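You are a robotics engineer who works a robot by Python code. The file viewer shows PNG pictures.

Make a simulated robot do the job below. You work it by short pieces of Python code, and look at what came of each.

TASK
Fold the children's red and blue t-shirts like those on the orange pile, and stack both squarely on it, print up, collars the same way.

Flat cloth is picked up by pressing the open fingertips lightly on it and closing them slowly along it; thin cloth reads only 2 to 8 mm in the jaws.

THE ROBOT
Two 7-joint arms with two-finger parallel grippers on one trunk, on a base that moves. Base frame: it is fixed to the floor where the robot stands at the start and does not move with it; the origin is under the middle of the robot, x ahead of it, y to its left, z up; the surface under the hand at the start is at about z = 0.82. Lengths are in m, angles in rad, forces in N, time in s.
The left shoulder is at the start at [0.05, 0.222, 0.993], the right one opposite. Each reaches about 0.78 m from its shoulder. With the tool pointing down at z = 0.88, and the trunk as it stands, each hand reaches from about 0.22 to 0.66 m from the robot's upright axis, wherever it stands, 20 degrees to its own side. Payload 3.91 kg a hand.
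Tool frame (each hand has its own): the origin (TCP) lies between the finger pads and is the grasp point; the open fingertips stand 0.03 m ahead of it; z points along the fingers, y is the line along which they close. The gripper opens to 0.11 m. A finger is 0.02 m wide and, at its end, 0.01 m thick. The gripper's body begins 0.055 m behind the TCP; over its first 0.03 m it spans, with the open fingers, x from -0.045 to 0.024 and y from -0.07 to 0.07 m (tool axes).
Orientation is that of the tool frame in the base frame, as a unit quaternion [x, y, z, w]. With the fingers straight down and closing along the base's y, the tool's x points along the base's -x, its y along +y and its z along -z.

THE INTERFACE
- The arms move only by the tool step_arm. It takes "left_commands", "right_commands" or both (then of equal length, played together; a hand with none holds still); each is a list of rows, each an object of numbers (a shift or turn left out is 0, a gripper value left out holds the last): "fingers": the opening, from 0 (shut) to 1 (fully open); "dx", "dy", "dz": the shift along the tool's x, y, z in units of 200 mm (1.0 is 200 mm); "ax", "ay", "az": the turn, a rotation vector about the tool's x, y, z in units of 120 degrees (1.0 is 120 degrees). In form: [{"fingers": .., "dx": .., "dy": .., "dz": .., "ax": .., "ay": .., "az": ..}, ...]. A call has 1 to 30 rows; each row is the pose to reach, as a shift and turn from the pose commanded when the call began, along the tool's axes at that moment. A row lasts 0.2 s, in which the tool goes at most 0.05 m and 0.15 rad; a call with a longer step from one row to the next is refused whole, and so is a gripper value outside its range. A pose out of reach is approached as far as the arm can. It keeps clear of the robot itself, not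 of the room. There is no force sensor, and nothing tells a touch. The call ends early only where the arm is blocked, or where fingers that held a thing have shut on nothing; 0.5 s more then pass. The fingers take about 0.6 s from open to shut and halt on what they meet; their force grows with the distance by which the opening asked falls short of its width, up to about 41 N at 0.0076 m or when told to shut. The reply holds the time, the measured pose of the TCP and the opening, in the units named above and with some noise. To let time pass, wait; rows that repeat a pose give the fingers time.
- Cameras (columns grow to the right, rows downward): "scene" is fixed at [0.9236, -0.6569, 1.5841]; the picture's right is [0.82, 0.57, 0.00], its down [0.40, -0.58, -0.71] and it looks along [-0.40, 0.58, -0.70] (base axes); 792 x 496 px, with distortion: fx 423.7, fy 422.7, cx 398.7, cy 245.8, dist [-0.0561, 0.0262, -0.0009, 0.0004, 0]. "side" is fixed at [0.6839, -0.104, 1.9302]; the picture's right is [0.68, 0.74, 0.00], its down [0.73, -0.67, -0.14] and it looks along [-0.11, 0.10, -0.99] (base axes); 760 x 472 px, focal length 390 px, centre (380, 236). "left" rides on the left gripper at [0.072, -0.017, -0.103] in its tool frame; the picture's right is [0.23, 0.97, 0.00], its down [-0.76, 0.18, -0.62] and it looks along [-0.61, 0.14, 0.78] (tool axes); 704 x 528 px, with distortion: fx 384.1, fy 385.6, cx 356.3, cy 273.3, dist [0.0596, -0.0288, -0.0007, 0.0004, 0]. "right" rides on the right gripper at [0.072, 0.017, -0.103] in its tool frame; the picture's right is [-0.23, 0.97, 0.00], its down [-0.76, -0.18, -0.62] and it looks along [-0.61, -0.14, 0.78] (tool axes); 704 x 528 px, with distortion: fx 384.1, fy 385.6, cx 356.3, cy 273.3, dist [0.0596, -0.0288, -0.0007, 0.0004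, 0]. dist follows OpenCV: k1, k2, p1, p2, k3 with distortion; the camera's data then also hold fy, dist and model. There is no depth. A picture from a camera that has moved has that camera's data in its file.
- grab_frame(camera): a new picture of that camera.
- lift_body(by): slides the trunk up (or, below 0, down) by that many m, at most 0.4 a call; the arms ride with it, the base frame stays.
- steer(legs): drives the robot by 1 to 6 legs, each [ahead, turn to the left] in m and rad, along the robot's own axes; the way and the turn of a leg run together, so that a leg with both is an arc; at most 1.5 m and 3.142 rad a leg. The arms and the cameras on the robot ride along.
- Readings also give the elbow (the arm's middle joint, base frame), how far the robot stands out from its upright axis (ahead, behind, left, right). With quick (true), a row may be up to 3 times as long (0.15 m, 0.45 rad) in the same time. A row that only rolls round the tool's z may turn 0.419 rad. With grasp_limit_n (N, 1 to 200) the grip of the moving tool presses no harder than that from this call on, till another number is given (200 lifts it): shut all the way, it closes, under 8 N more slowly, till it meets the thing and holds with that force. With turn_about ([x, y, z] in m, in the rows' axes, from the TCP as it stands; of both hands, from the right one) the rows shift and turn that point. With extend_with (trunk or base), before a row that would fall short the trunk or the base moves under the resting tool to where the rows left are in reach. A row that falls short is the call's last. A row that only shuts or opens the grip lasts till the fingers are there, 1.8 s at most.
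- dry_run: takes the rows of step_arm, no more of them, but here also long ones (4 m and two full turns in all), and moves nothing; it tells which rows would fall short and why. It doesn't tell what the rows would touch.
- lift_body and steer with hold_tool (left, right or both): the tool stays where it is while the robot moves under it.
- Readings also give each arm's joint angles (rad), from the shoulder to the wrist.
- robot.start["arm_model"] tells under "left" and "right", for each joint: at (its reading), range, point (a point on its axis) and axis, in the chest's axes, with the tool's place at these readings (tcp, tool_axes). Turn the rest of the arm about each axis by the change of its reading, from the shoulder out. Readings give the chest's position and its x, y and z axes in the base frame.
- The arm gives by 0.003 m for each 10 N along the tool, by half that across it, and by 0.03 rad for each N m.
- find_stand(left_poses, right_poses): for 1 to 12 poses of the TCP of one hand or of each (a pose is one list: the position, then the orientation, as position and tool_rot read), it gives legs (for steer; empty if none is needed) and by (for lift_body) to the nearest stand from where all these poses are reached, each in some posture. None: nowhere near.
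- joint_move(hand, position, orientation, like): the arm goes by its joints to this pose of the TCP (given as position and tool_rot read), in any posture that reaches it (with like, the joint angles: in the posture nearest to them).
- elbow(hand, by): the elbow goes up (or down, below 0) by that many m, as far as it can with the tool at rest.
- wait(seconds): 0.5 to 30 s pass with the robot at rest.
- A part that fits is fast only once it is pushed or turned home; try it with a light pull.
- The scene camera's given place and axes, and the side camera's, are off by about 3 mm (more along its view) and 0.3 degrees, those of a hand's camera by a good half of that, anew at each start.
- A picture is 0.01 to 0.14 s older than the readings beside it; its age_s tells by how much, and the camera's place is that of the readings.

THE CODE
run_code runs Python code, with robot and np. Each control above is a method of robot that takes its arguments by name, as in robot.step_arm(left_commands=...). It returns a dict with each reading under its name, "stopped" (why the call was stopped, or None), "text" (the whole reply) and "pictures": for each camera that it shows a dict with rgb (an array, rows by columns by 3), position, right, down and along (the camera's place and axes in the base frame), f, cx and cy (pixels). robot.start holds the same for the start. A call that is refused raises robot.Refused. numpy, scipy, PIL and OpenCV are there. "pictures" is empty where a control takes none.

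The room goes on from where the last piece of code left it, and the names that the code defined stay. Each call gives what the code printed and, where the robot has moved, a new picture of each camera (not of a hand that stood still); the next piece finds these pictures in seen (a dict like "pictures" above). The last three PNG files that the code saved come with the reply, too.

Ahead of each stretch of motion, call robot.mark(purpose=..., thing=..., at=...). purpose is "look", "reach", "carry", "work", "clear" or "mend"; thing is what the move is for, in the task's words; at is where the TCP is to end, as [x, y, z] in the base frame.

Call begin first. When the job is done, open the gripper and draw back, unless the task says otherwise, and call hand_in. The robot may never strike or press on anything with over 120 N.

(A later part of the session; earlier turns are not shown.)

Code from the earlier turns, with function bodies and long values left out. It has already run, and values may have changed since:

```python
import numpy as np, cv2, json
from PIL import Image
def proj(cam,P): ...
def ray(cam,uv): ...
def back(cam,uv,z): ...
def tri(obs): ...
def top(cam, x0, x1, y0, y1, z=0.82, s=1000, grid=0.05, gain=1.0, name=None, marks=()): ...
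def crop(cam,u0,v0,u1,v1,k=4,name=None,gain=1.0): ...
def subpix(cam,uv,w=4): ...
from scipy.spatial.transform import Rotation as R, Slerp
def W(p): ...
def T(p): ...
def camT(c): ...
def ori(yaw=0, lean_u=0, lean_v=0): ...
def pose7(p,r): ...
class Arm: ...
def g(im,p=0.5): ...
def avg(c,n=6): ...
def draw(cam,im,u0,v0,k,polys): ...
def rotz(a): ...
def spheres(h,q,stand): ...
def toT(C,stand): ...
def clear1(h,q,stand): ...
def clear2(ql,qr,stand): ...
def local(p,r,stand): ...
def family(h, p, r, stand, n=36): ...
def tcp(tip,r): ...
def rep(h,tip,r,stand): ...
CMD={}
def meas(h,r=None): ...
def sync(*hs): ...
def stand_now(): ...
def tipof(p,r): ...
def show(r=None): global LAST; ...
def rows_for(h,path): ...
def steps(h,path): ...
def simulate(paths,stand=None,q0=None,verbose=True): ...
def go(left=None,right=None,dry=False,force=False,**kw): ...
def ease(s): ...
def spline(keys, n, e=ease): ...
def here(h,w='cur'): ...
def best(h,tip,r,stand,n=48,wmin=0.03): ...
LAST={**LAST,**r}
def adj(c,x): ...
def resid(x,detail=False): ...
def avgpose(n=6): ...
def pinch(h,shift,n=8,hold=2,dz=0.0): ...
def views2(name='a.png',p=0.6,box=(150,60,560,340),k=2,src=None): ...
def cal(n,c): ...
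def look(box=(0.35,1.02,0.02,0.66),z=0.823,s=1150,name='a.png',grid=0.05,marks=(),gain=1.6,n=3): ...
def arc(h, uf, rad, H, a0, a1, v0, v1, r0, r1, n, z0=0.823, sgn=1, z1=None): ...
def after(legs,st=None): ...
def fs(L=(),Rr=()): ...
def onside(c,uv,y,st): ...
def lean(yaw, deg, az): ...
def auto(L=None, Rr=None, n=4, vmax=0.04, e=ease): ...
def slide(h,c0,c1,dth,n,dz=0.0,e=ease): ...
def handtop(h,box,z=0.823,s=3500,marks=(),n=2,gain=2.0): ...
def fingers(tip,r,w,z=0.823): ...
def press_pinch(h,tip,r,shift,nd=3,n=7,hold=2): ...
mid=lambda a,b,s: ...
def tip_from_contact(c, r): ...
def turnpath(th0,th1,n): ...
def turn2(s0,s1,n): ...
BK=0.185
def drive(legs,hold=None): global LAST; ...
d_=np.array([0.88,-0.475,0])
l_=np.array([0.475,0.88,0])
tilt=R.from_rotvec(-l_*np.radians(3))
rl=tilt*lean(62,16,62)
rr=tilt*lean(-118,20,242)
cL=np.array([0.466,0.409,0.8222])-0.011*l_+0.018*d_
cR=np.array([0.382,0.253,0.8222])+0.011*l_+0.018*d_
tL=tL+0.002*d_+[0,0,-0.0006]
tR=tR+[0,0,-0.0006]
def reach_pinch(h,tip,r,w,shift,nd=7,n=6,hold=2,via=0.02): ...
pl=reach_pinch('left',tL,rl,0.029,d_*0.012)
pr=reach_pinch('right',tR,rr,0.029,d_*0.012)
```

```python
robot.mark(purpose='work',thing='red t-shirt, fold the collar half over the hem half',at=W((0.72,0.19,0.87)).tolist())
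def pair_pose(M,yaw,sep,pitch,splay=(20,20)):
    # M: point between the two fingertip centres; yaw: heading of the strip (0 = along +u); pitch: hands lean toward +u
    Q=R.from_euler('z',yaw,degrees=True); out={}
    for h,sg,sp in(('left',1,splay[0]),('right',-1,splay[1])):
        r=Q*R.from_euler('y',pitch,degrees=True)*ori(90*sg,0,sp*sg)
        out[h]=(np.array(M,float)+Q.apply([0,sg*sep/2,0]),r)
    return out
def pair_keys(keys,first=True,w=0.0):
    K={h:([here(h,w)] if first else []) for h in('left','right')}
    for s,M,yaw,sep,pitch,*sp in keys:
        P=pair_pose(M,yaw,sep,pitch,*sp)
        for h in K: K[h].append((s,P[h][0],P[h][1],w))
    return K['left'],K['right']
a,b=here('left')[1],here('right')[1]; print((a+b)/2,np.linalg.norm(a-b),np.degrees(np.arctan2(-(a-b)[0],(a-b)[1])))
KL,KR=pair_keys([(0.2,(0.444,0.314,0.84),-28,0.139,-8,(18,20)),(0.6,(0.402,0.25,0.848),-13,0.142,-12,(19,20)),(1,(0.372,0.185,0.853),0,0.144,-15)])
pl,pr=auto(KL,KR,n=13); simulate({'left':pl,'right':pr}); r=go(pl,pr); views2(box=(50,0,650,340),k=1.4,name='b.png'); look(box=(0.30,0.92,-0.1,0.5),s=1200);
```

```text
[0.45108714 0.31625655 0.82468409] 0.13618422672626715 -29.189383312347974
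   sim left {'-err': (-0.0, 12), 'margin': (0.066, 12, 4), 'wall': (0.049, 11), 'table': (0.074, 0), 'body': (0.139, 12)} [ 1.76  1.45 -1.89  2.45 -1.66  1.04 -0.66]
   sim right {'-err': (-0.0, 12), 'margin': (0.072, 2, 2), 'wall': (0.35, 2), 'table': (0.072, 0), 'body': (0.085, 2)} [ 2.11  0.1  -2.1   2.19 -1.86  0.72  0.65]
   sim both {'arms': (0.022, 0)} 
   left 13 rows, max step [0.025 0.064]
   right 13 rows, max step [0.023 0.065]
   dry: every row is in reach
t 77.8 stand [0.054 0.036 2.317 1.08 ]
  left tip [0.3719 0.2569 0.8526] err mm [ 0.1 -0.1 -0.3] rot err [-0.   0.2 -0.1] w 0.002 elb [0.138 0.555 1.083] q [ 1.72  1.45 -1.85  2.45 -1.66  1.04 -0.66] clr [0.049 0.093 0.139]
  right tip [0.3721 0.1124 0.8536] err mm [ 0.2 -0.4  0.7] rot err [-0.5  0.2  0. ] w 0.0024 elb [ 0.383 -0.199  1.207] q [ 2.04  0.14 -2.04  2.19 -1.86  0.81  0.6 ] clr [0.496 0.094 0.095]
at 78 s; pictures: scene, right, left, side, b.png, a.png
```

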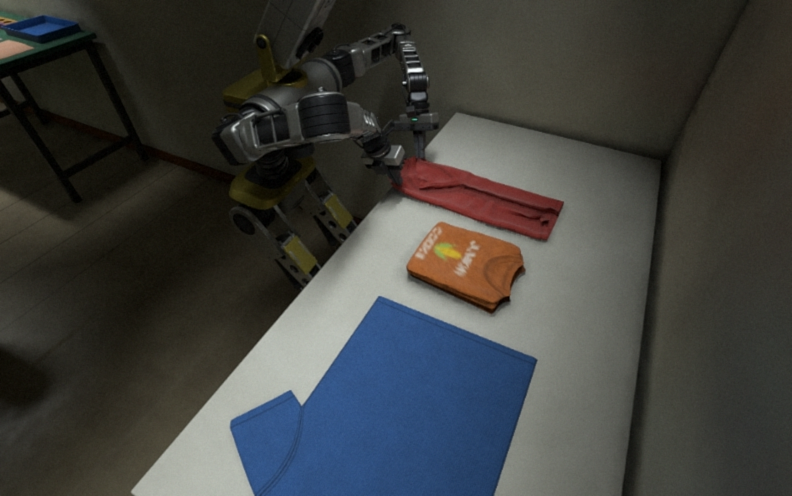

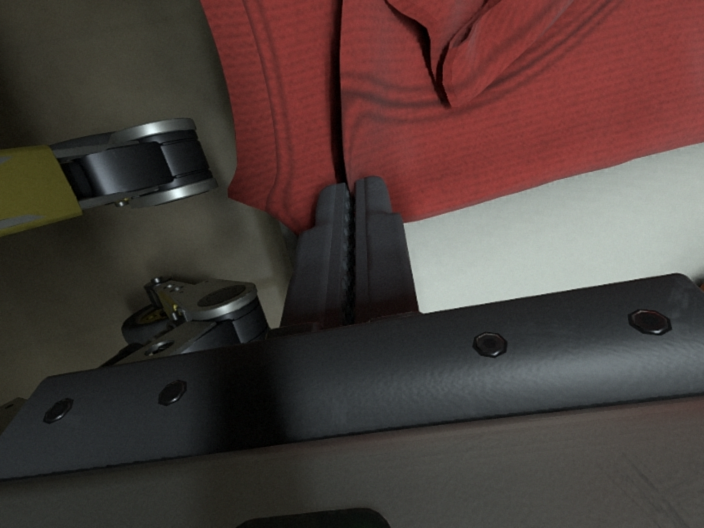

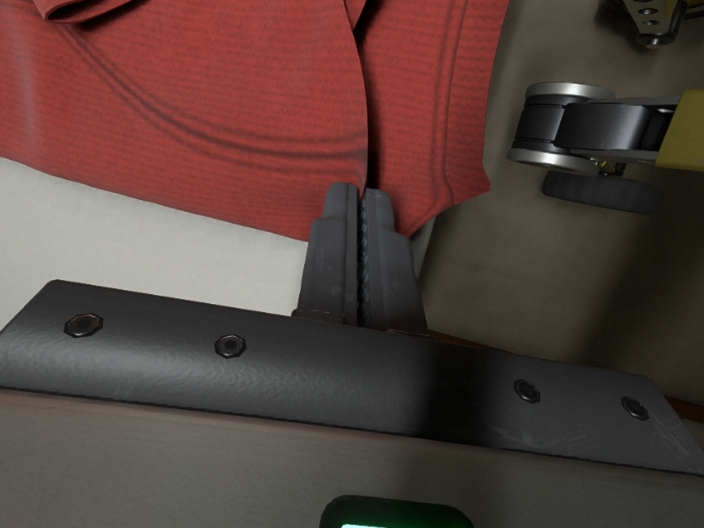

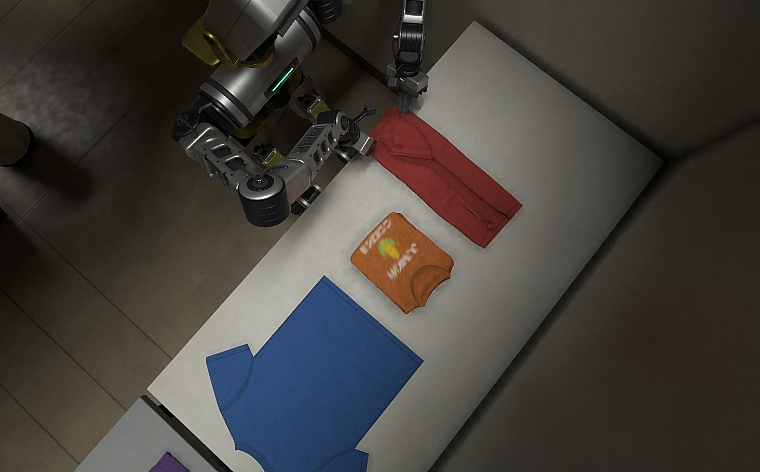

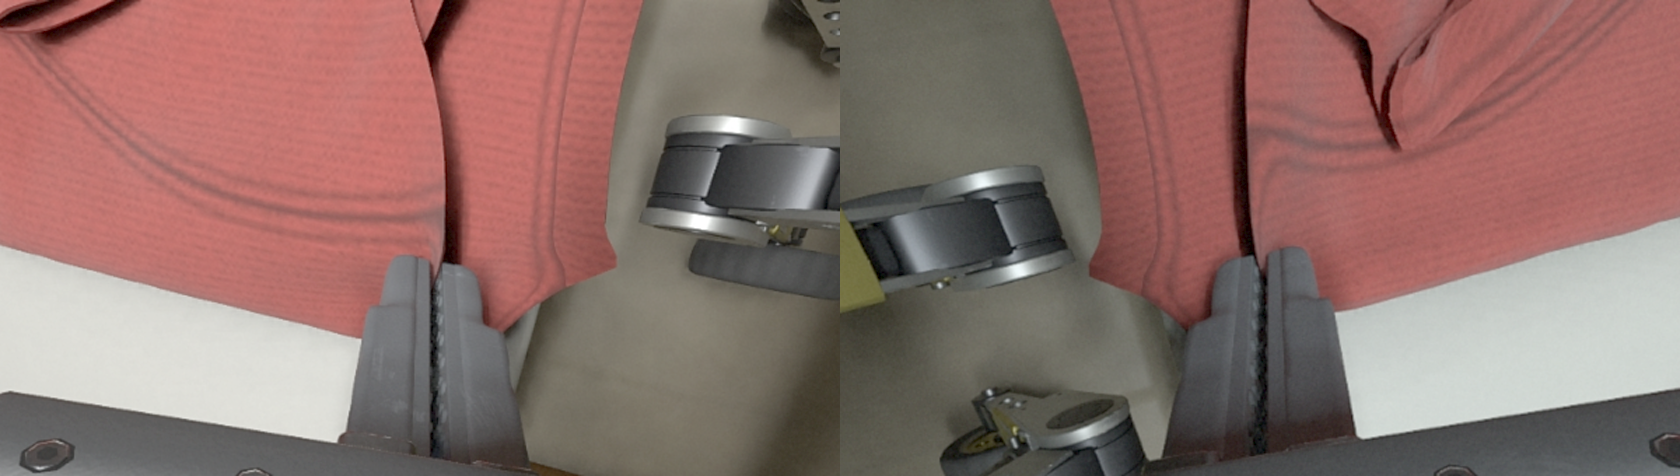

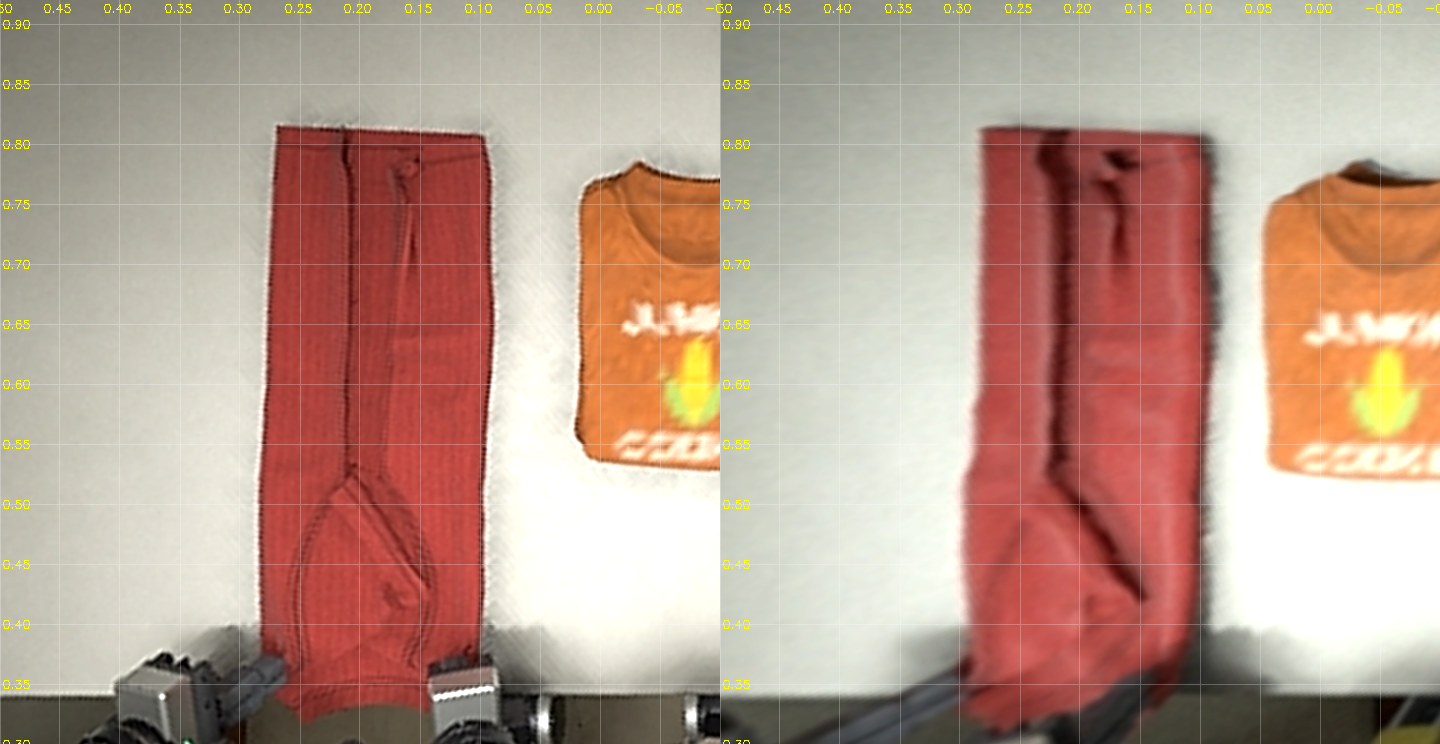

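```python
KL,KR=pair_keys([(0.5,(0.372,0.184,0.925),0,0.146,-1),(1,(0.385,0.183,0.99),0,0.148,13)])
pl,pr=auto(KL,KR,n=9); simulate({'left':pl,'right':pr}); r=go(pl,pr); views2(box=(50,0,650,340),k=1.4,name='b.png'); look(box=(0.30,0.92,-0.1,0.5),s=1200);
```

```text
sim left {'-err': (-0.0, 8), 'margin': (0.085, 0, 4), 'wall': (0.05, 0), 'table': (0.106, 0), 'body': (0.143, 0)} [ 1.96  1.11 -1.66  1.95 -0.91  1.63 -0.67]
   sim right {'-err': (-0.0, 8), 'margin': (0.337, 0, 4), 'wall': (0.497, 0), 'table': (0.106, 0), 'body': (0.1, 0)} [ 2.02  0.32 -1.71  1.77 -0.87  1.19 -0.15]
   sim both {'arms': (0.039, 0)} 
   left 9 rows, max step [0.019 0.068]
   right 9 rows, max step [0.019 0.068]
   dry: every row is in reach
t 80.4 stand [0.054 0.036 2.317 1.08 ]
  left tip [0.3849 0.2563 0.9901] err mm [-0.2 -0.7  0.1] rot err [ 0.  -0.2  0.1] w 0.002 elb [0.222 0.524 1.137] q [ 1.98  1.11 -1.68  1.95 -0.91  1.62 -0.67] clr [0.08  0.224 0.157]
  right tip [0.3854 0.1095 0.9915] err mm [0.7 0.7 1.5] rot err [-0.4  0.6 -0. ] w 0.0024 elb [ 0.378 -0.247  1.2  ] q [ 2.01  0.32 -1.69  1.75 -0.87  1.21 -0.15] clr [0.499 0.224 0.125]
at 81 s; pictures: scene, right, left, side, b.png, a.png
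```

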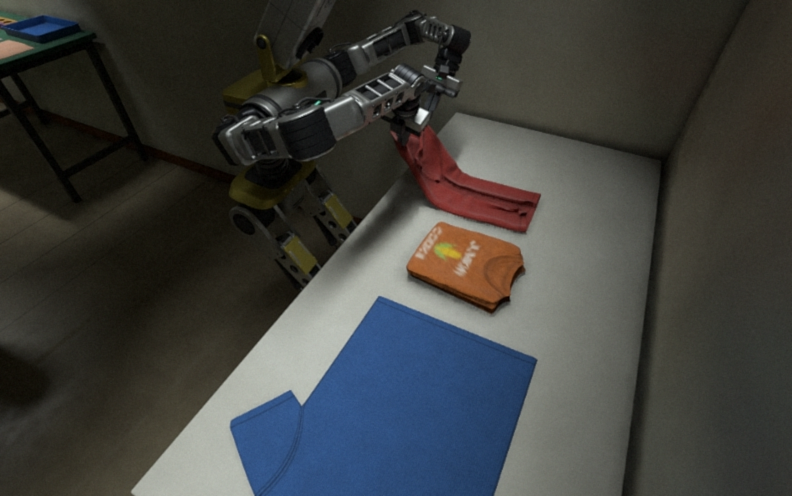

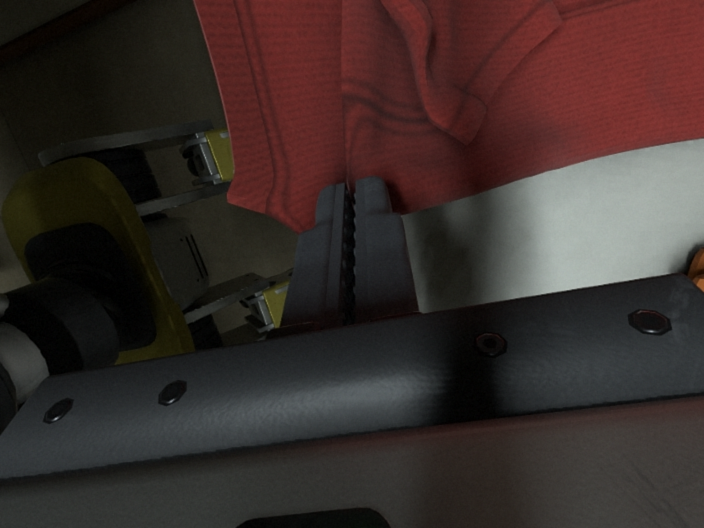

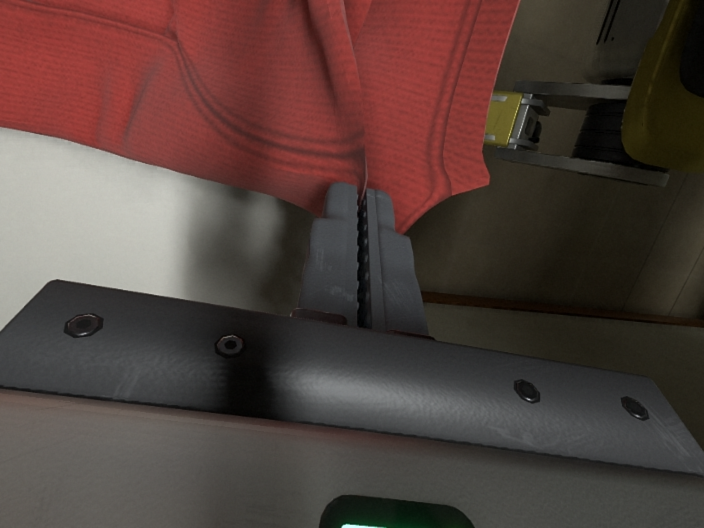

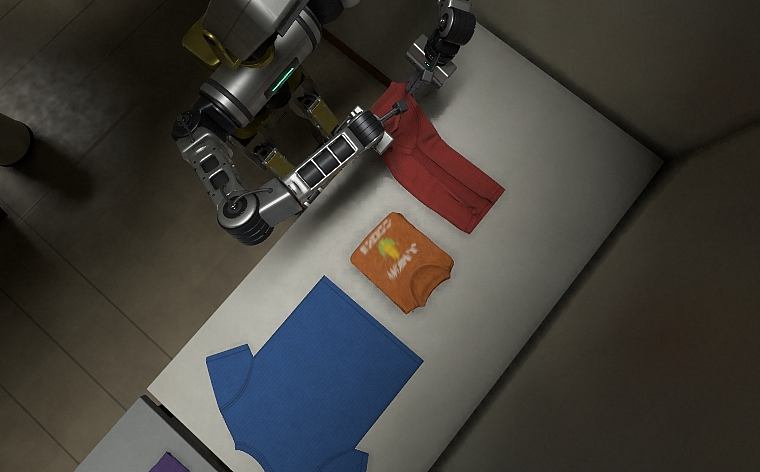

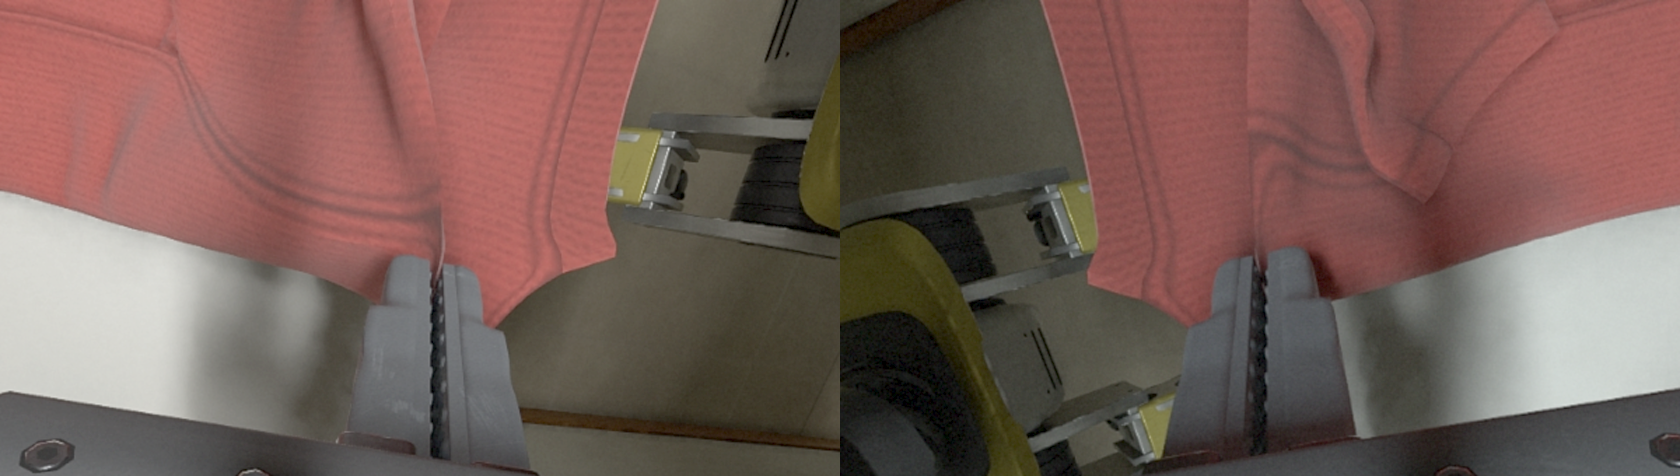

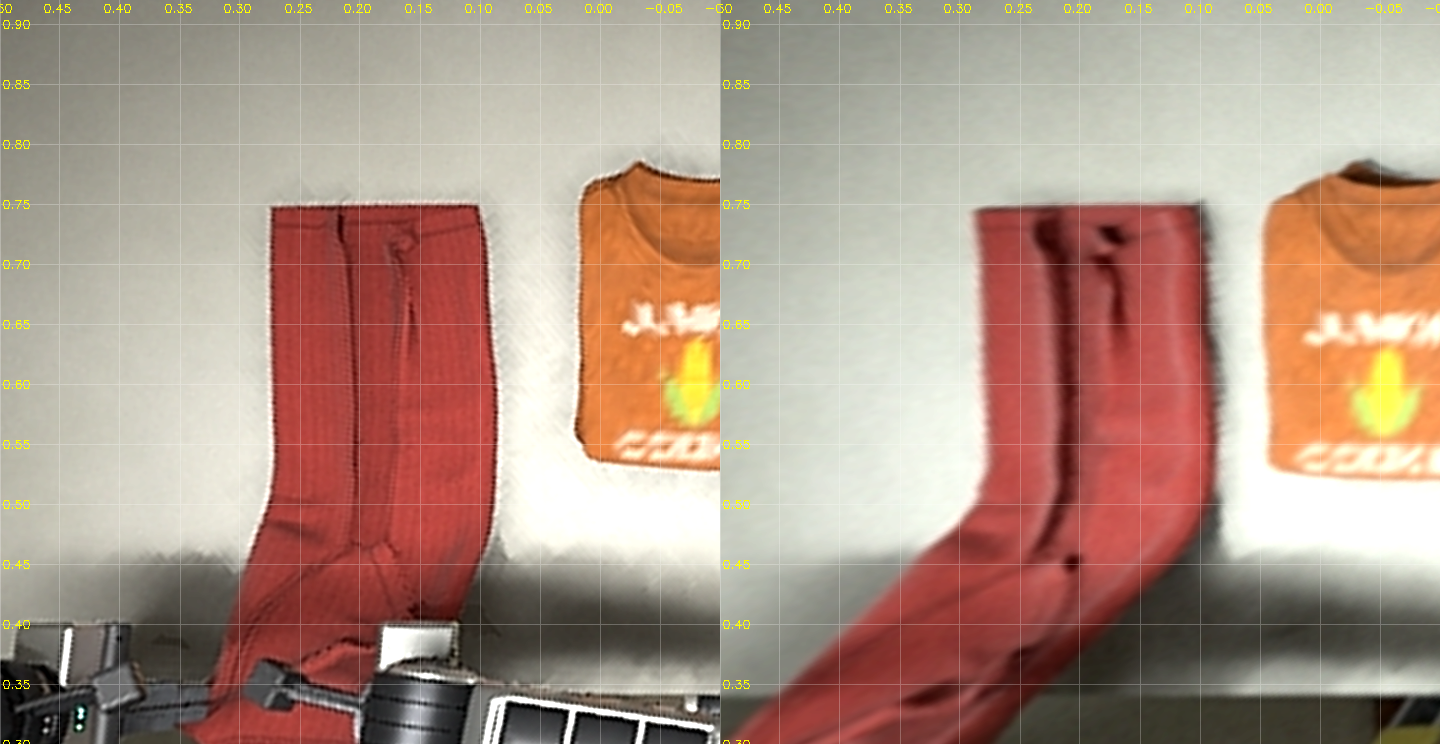

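```python
r=drive([(0.18,0)]); views2(box=(50,0,650,340),k=1.4,name='b.png'); look(box=(0.34,0.86,-0.1,0.5),s=1300);
```

```text
t 86.8 stand [0.233 0.043 2.41  1.08 ]
  left tip [0.5632 0.264  0.9898] err mm [0. 0. 0.] rot err [0.2 0.1 0.1] w 0.002 elb [0.401 0.531 1.137] q [ 1.98  1.11 -1.68  1.95 -0.91  1.63 -0.67] clr [0.073 0.182 0.157]
  right tip [0.5639 0.1178 0.9911] err mm [0. 0. 0.] rot err [-0.3  0.3  0. ] w 0.0024 elb [ 0.557 -0.239  1.2  ] q [ 2.01  0.32 -1.69  1.76 -0.88  1.21 -0.14] clr [0.491 0.182 0.125]
at 88 s; pictures: scene, right, left, side, b.png, a.png
```

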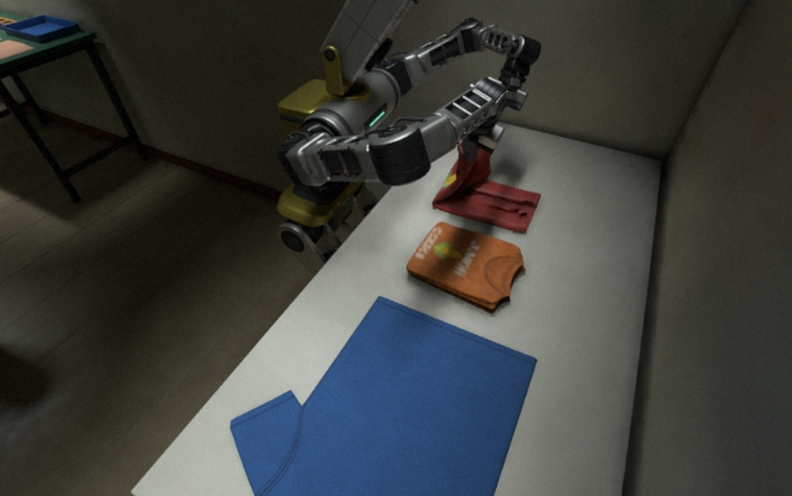

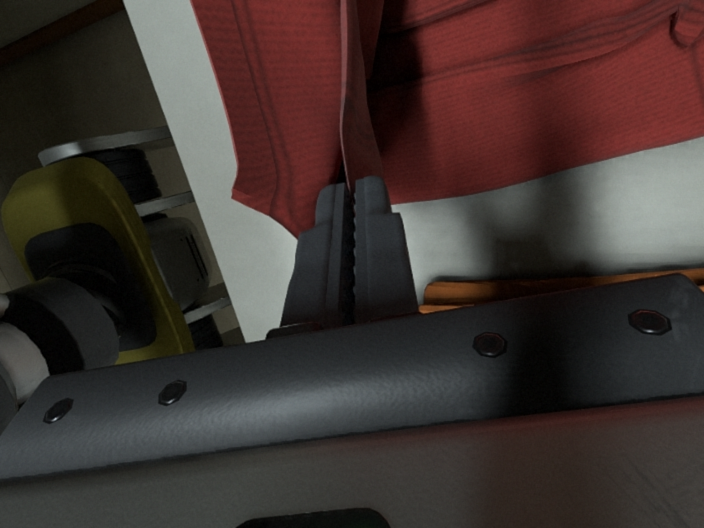

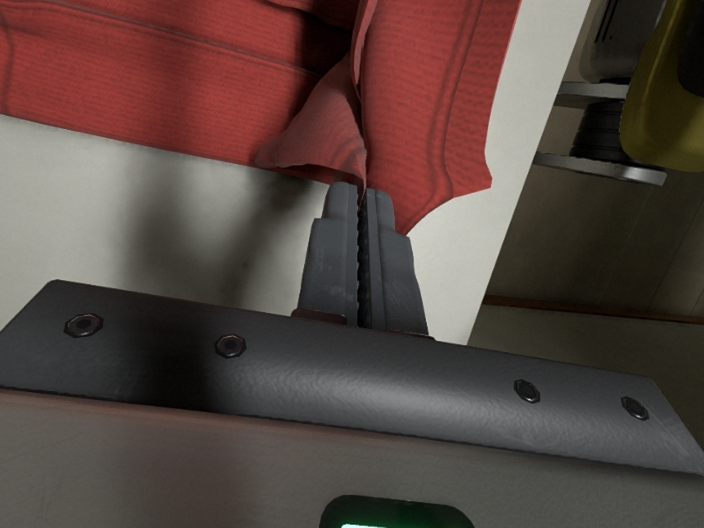

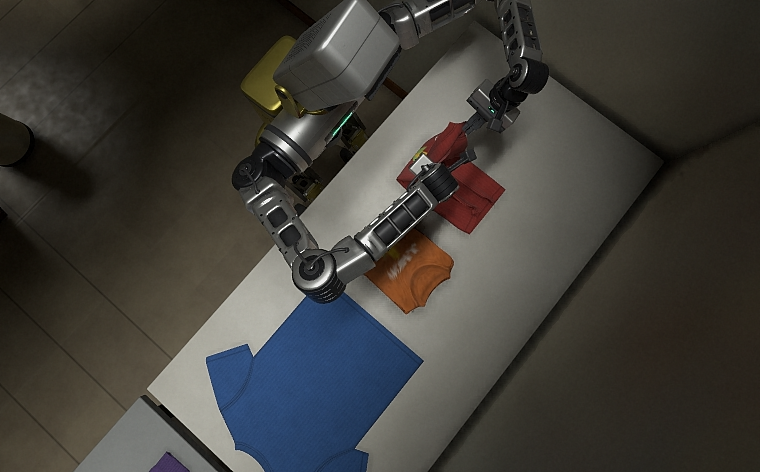

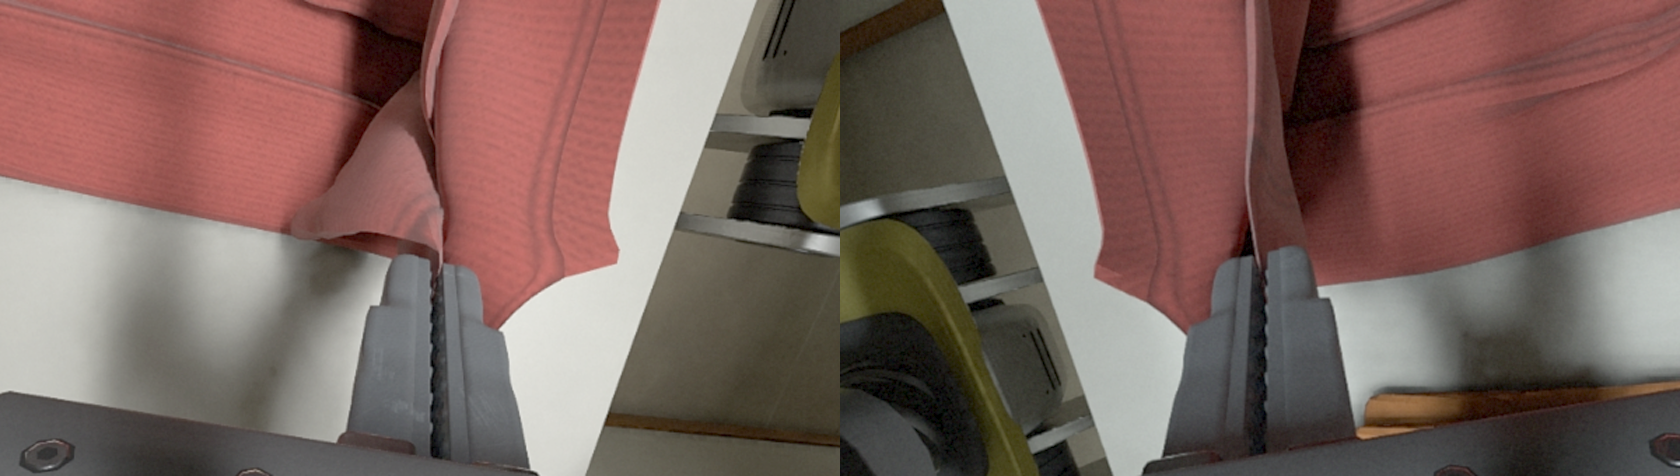

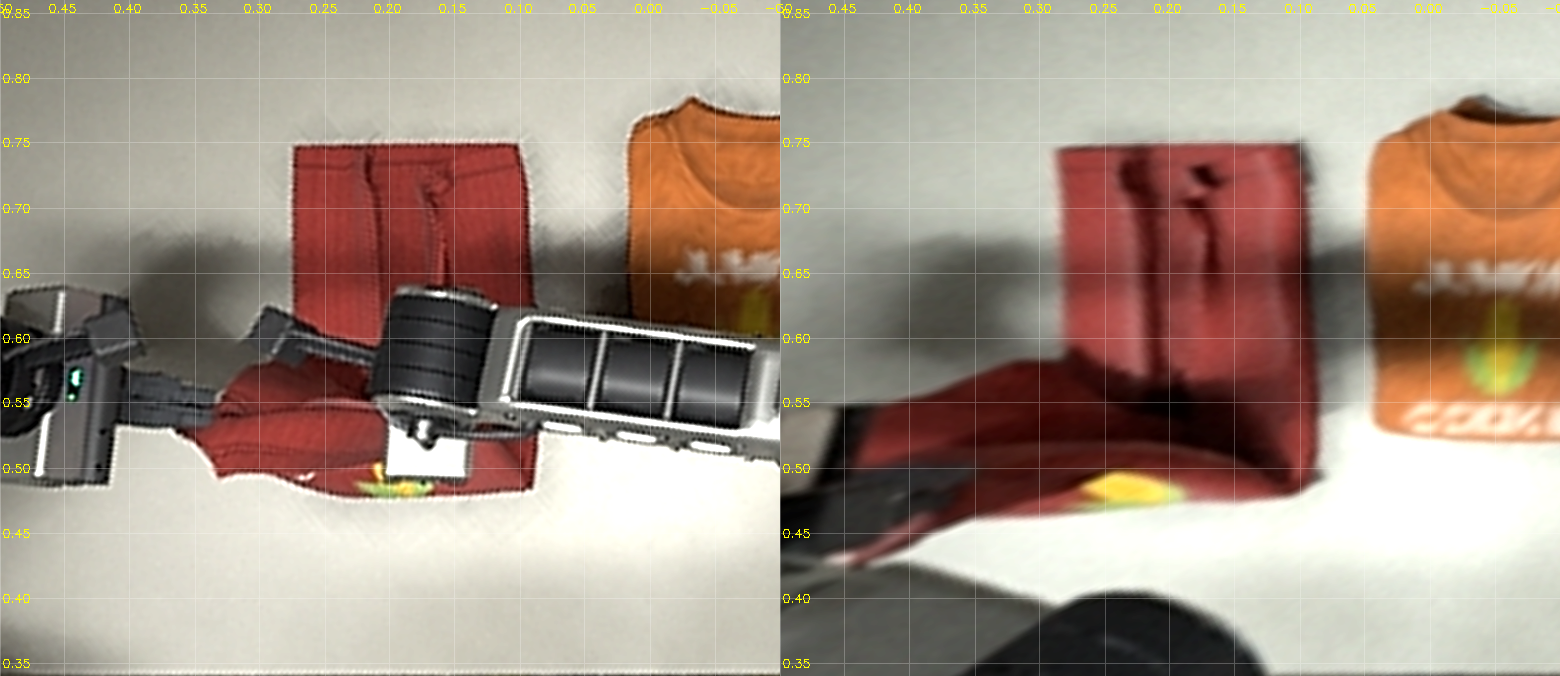

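```python
cl=cal('left',avg('left',2)); cr=cal('right',avg('right',2)); cs=cal('scene',avg('scene',8)); cd=cal('side',avg('side',6))
a=g(crop(cs,420,130,550,240,6),0.6); b=g(crop(cd,385,110,515,220,6),0.6); Image.fromarray(np.hstack([a,b])).save('a.png')
for z in (0.86,0.88,0.90,0.92,0.94):
    p=back(cl,[(256,163)],z)[0]; print(p.round(3),((proj(cs,p)-[420,130])*6).round(),((proj(cd,p)-[385,110])*6).round(),proj(cr,p).round())
print(tri([(cl,(490,187)),(cd,proj(cd,[0.494,0.33,0.823]))]))
```

```text
[0.593 0.265 0.86 ] [421. 259.] [477. 264.] [ 425. -140.]
[0.595 0.264 0.88 ] [429. 227.] [487. 254.] [ 423. -159.]
[0.596 0.262 0.9  ] [437. 195.] [496. 244.] [ 420. -183.]
[0.598 0.26  0.92 ] [445. 162.] [506. 233.] [ 417. -210.]
[0.599 0.258 0.94 ] [454. 128.] [517. 221.] [ 412. -243.]
(array([0.52222873, 0.24303027, 1.00959279]), [[-1.0, -2.0], [0.0, -0.3]])
at 88 s; pictures: a.png
```

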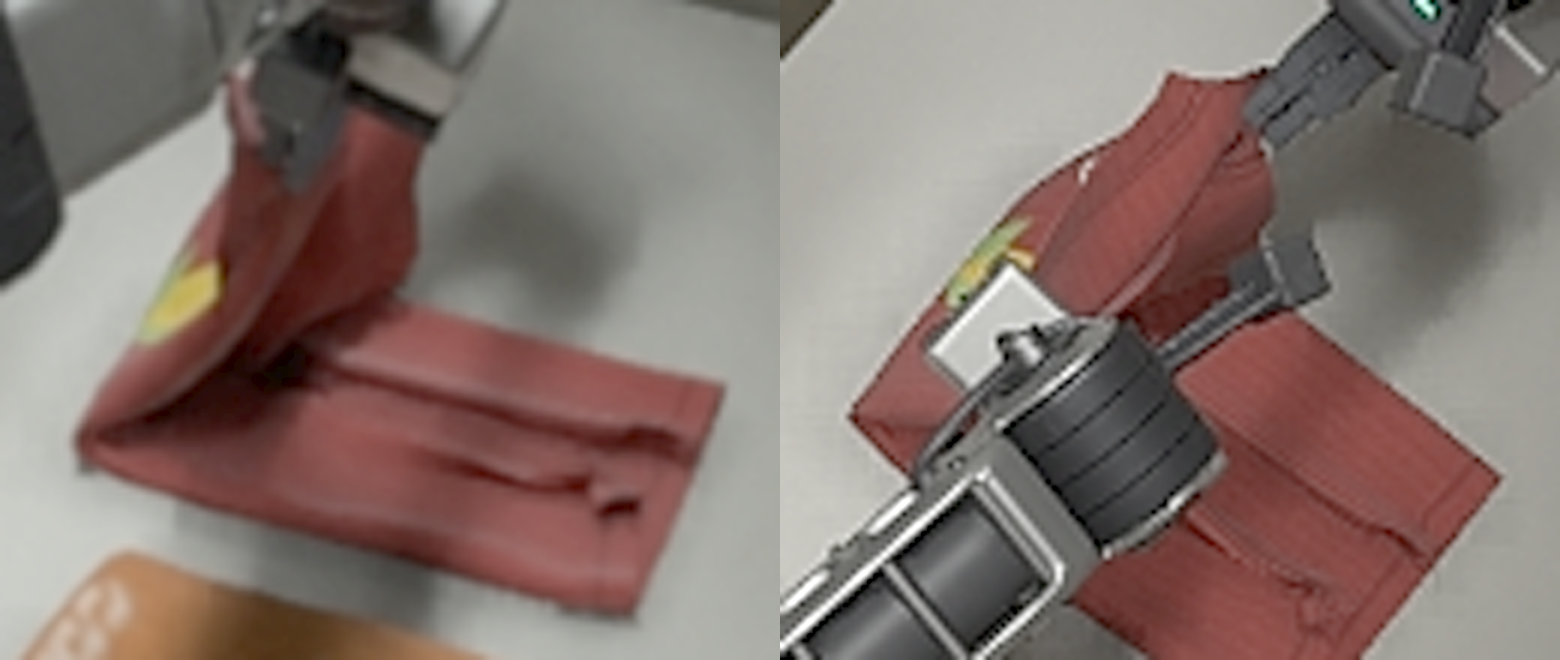

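```python
def pair_pose(M,yaw,sep,pitch,splay=(20,20),roll=0):
    Q=R.from_euler('z',yaw,degrees=True)*R.from_euler('x',roll,degrees=True); out={}
    for h,sg,sp in(('left',1,splay[0]),('right',-1,splay[1])):
        out[h]=(np.array(M,float)+Q.apply([0,sg*sep/2,0]),Q*R.from_euler('y',pitch,degrees=True)*ori(90*sg,0,sp*sg))
    return out
KL,KR=pair_keys([(0.25,(0.553,0.172,1.008),-5,0.148,13,(20,20),4),(0.65,(0.556,0.118,1.005),-19,0.148,14,(20,20),14),(1,(0.592,0.116,0.962),-20,0.148,18,(20,20),10)])
pl,pr=auto(KL,KR,n=12); simulate({'left':pl,'right':pr}); r=go(pl,pr)
def zoom(bs=(420,130,550,240),bd=(385,110,515,220),name='a.png',k=6):
    cs=avg('scene',6); cd=avg('side',4); Image.fromarray(np.hstack([g(crop(cs,*bs,k),0.6),g(crop(cd,*bd,k),0.6)])).save(name)
zoom(); views2(box=(50,0,650,340),k=1.4,name='b.png');
```

```text
sim left {'-err': (-0.0, 11), 'margin': (0.23, 7, 6), 'wall': (0.076, 0), 'table': (0.181, 0), 'body': (0.138, 11)} [ 1.91  0.59 -1.71  1.61 -0.96  1.74 -0.83]
   sim right {'-err': (-0.0, 11), 'margin': (0.234, 7, 4), 'wall': (0.498, 0), 'table': (0.167, 11), 'body': (0.101, 7)} [ 1.96  0.74 -1.82  2.13 -1.04  0.88  0.07]
   sim both {'arms': (0.04, 5)} 
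   left 12 rows, max step [0.023 0.077]
   right 12 rows, max step [0.019 0.077]
   dry: every row is in reach
t 91.9 stand [0.233 0.043 2.41  1.08 ]
  left tip [0.6177 0.1845 0.9748] err mm [ 0.8  0.  -0. ] rot err [0.1 0.  0.1] w 0.002 elb [0.513 0.426 1.162] q [ 1.9   0.59 -1.7   1.61 -0.97  1.75 -0.83] clr [0.178 0.182 0.138]
  right tip [0.5655 0.0467 0.9497] err mm [-1.4 -0.7  0.6] rot err [-0.4  0.4 -0. ] w 0.0026 elb [ 0.517 -0.353  1.165] q [ 1.96  0.74 -1.82  2.13 -1.04  0.89  0.08] clr [0.605 0.167 0.142]
at 92 s; pictures: scene, right, left, side, a.png, b.png
```

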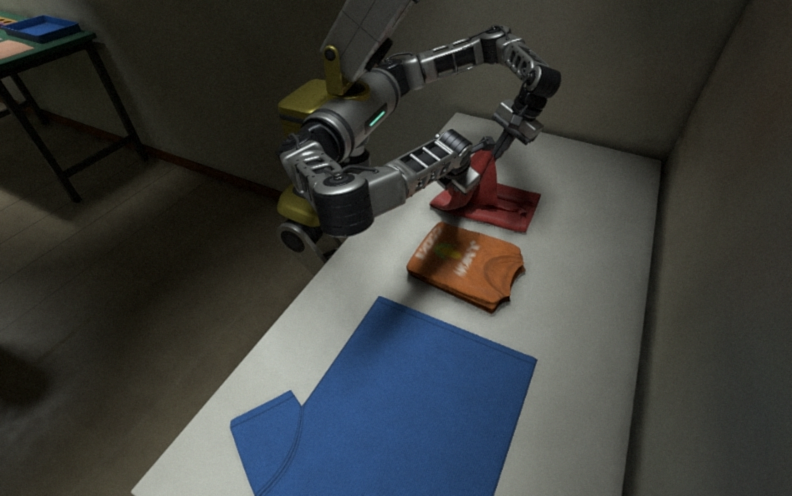

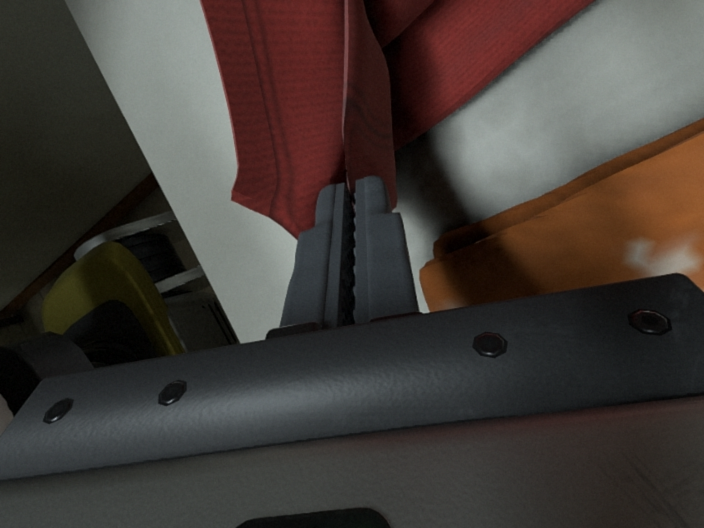

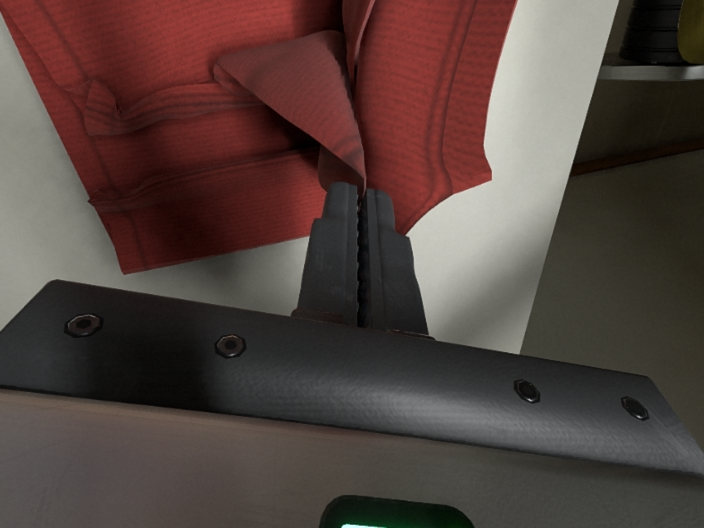

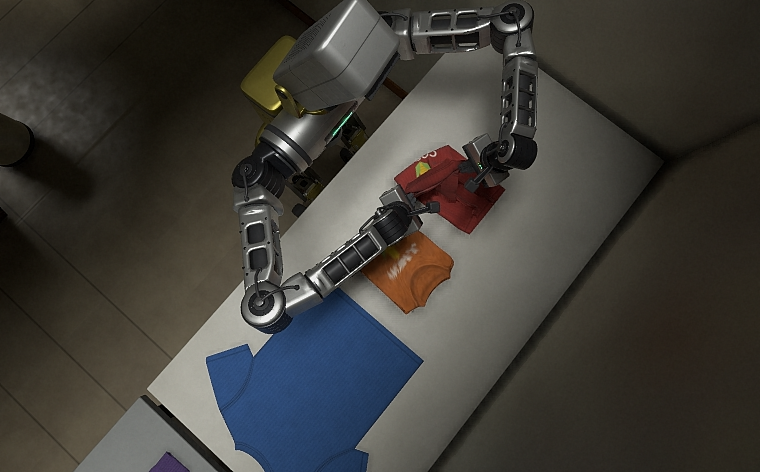

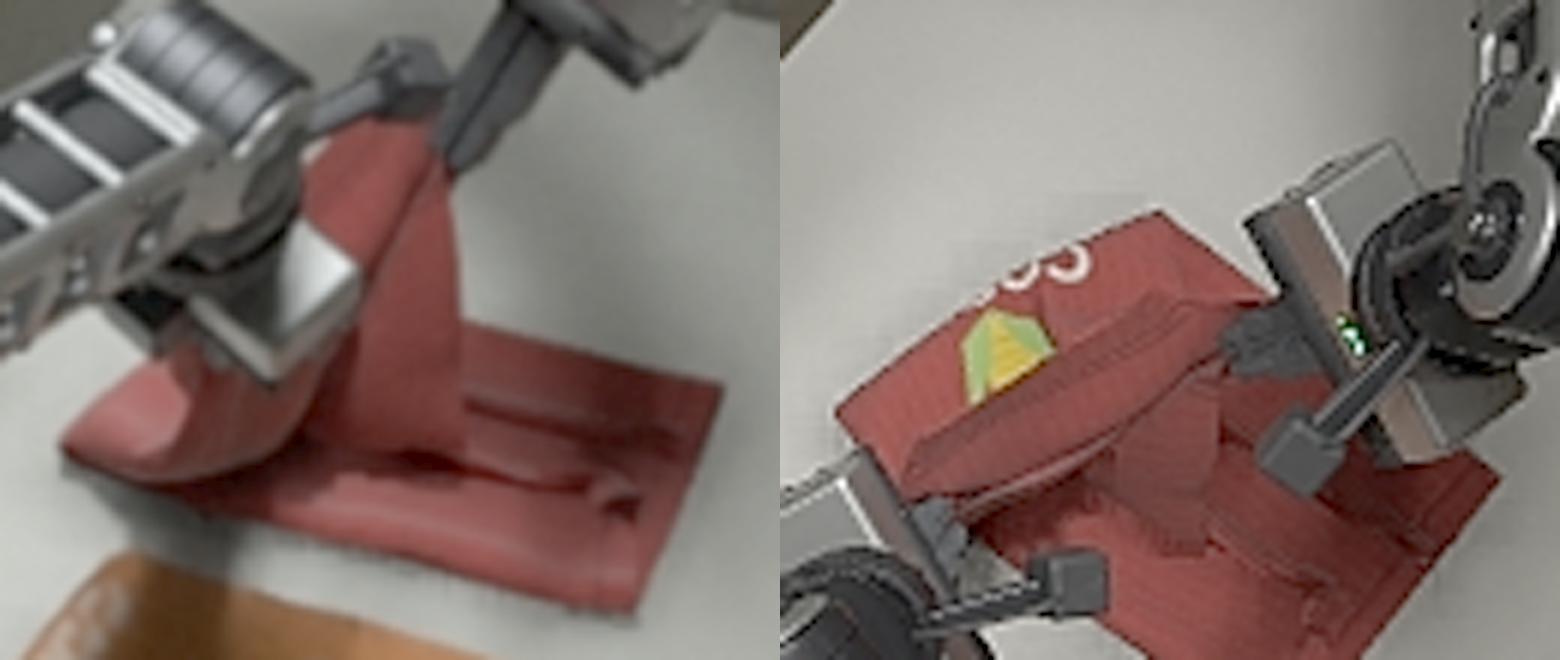

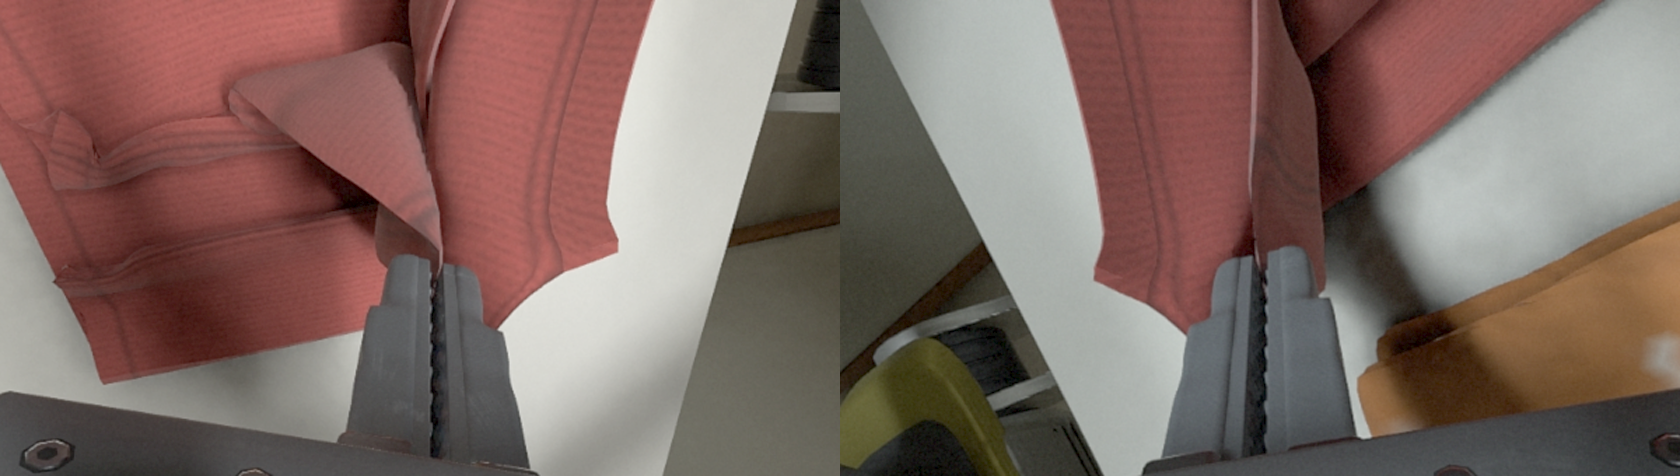

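```python
KL,KR=pair_keys([(0.35,(0.638,0.163,0.962),-6,0.148,21,(20,20),2),(0.68,(0.692,0.186,0.905),0,0.148,25,(20,21),0),(1,(0.722,0.187,0.843),0,0.148,27,(19,22),0)])
pl,pr=auto(KL,KR,n=12); simulate({'left':pl,'right':pr}); r=go(pl,pr)
zoom(bs=(425,150,555,260),bd=(390,130,520,240)); views2(box=(50,0,650,340),k=1.4,name='b.png'); look(box=(0.45,0.85,0.0,0.36),s=2000,z=0.835,name='c.png',grid=0.02);
```

```text
sim left {'-err': (-0.0, 11), 'margin': (0.259, 1, 6), 'wall': (0.142, 4), 'table': (0.058, 11), 'body': (0.134, 11)} [ 1.57  0.49 -1.79  0.86 -0.96  1.73 -1.18]
   sim right {'-err': (-0.0, 11), 'margin': (0.4, 11, 2), 'wall': (0.5, 7), 'table': (0.056, 11), 'body': (0.106, 11)} [ 1.54 -0.   -1.78  0.69 -0.83  1.51 -0.82]
   sim both {'arms': (0.042, 1)} 
   left 12 rows, max step [0.029 0.077]
   right 12 rows, max step [0.031 0.077]
   dry: every row is in reach
t 94.8 stand [0.233 0.043 2.41  1.08 ]
  left tip [0.7218 0.2619 0.8422] err mm [-0.2  0.9 -0.8] rot err [0.1 0.1 0.2] w 0.002 elb [0.54  0.402 1.073] q [ 1.56  0.49 -1.78  0.86 -0.97  1.74 -1.18] clr [0.202 0.057 0.134]
  right tip [0.7193 0.1118 0.8423] err mm [-2.6 -1.2 -0.7] rot err [-0.2  0.3 -0.1] w 0.0026 elb [ 0.589 -0.149  1.064] q [ 1.53  0.01 -1.75  0.72 -0.86  1.51 -0.8 ] clr [0.503 0.055 0.107]
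at 96 s; pictures: scene, right, left, side, a.png, b.png, c.png
```

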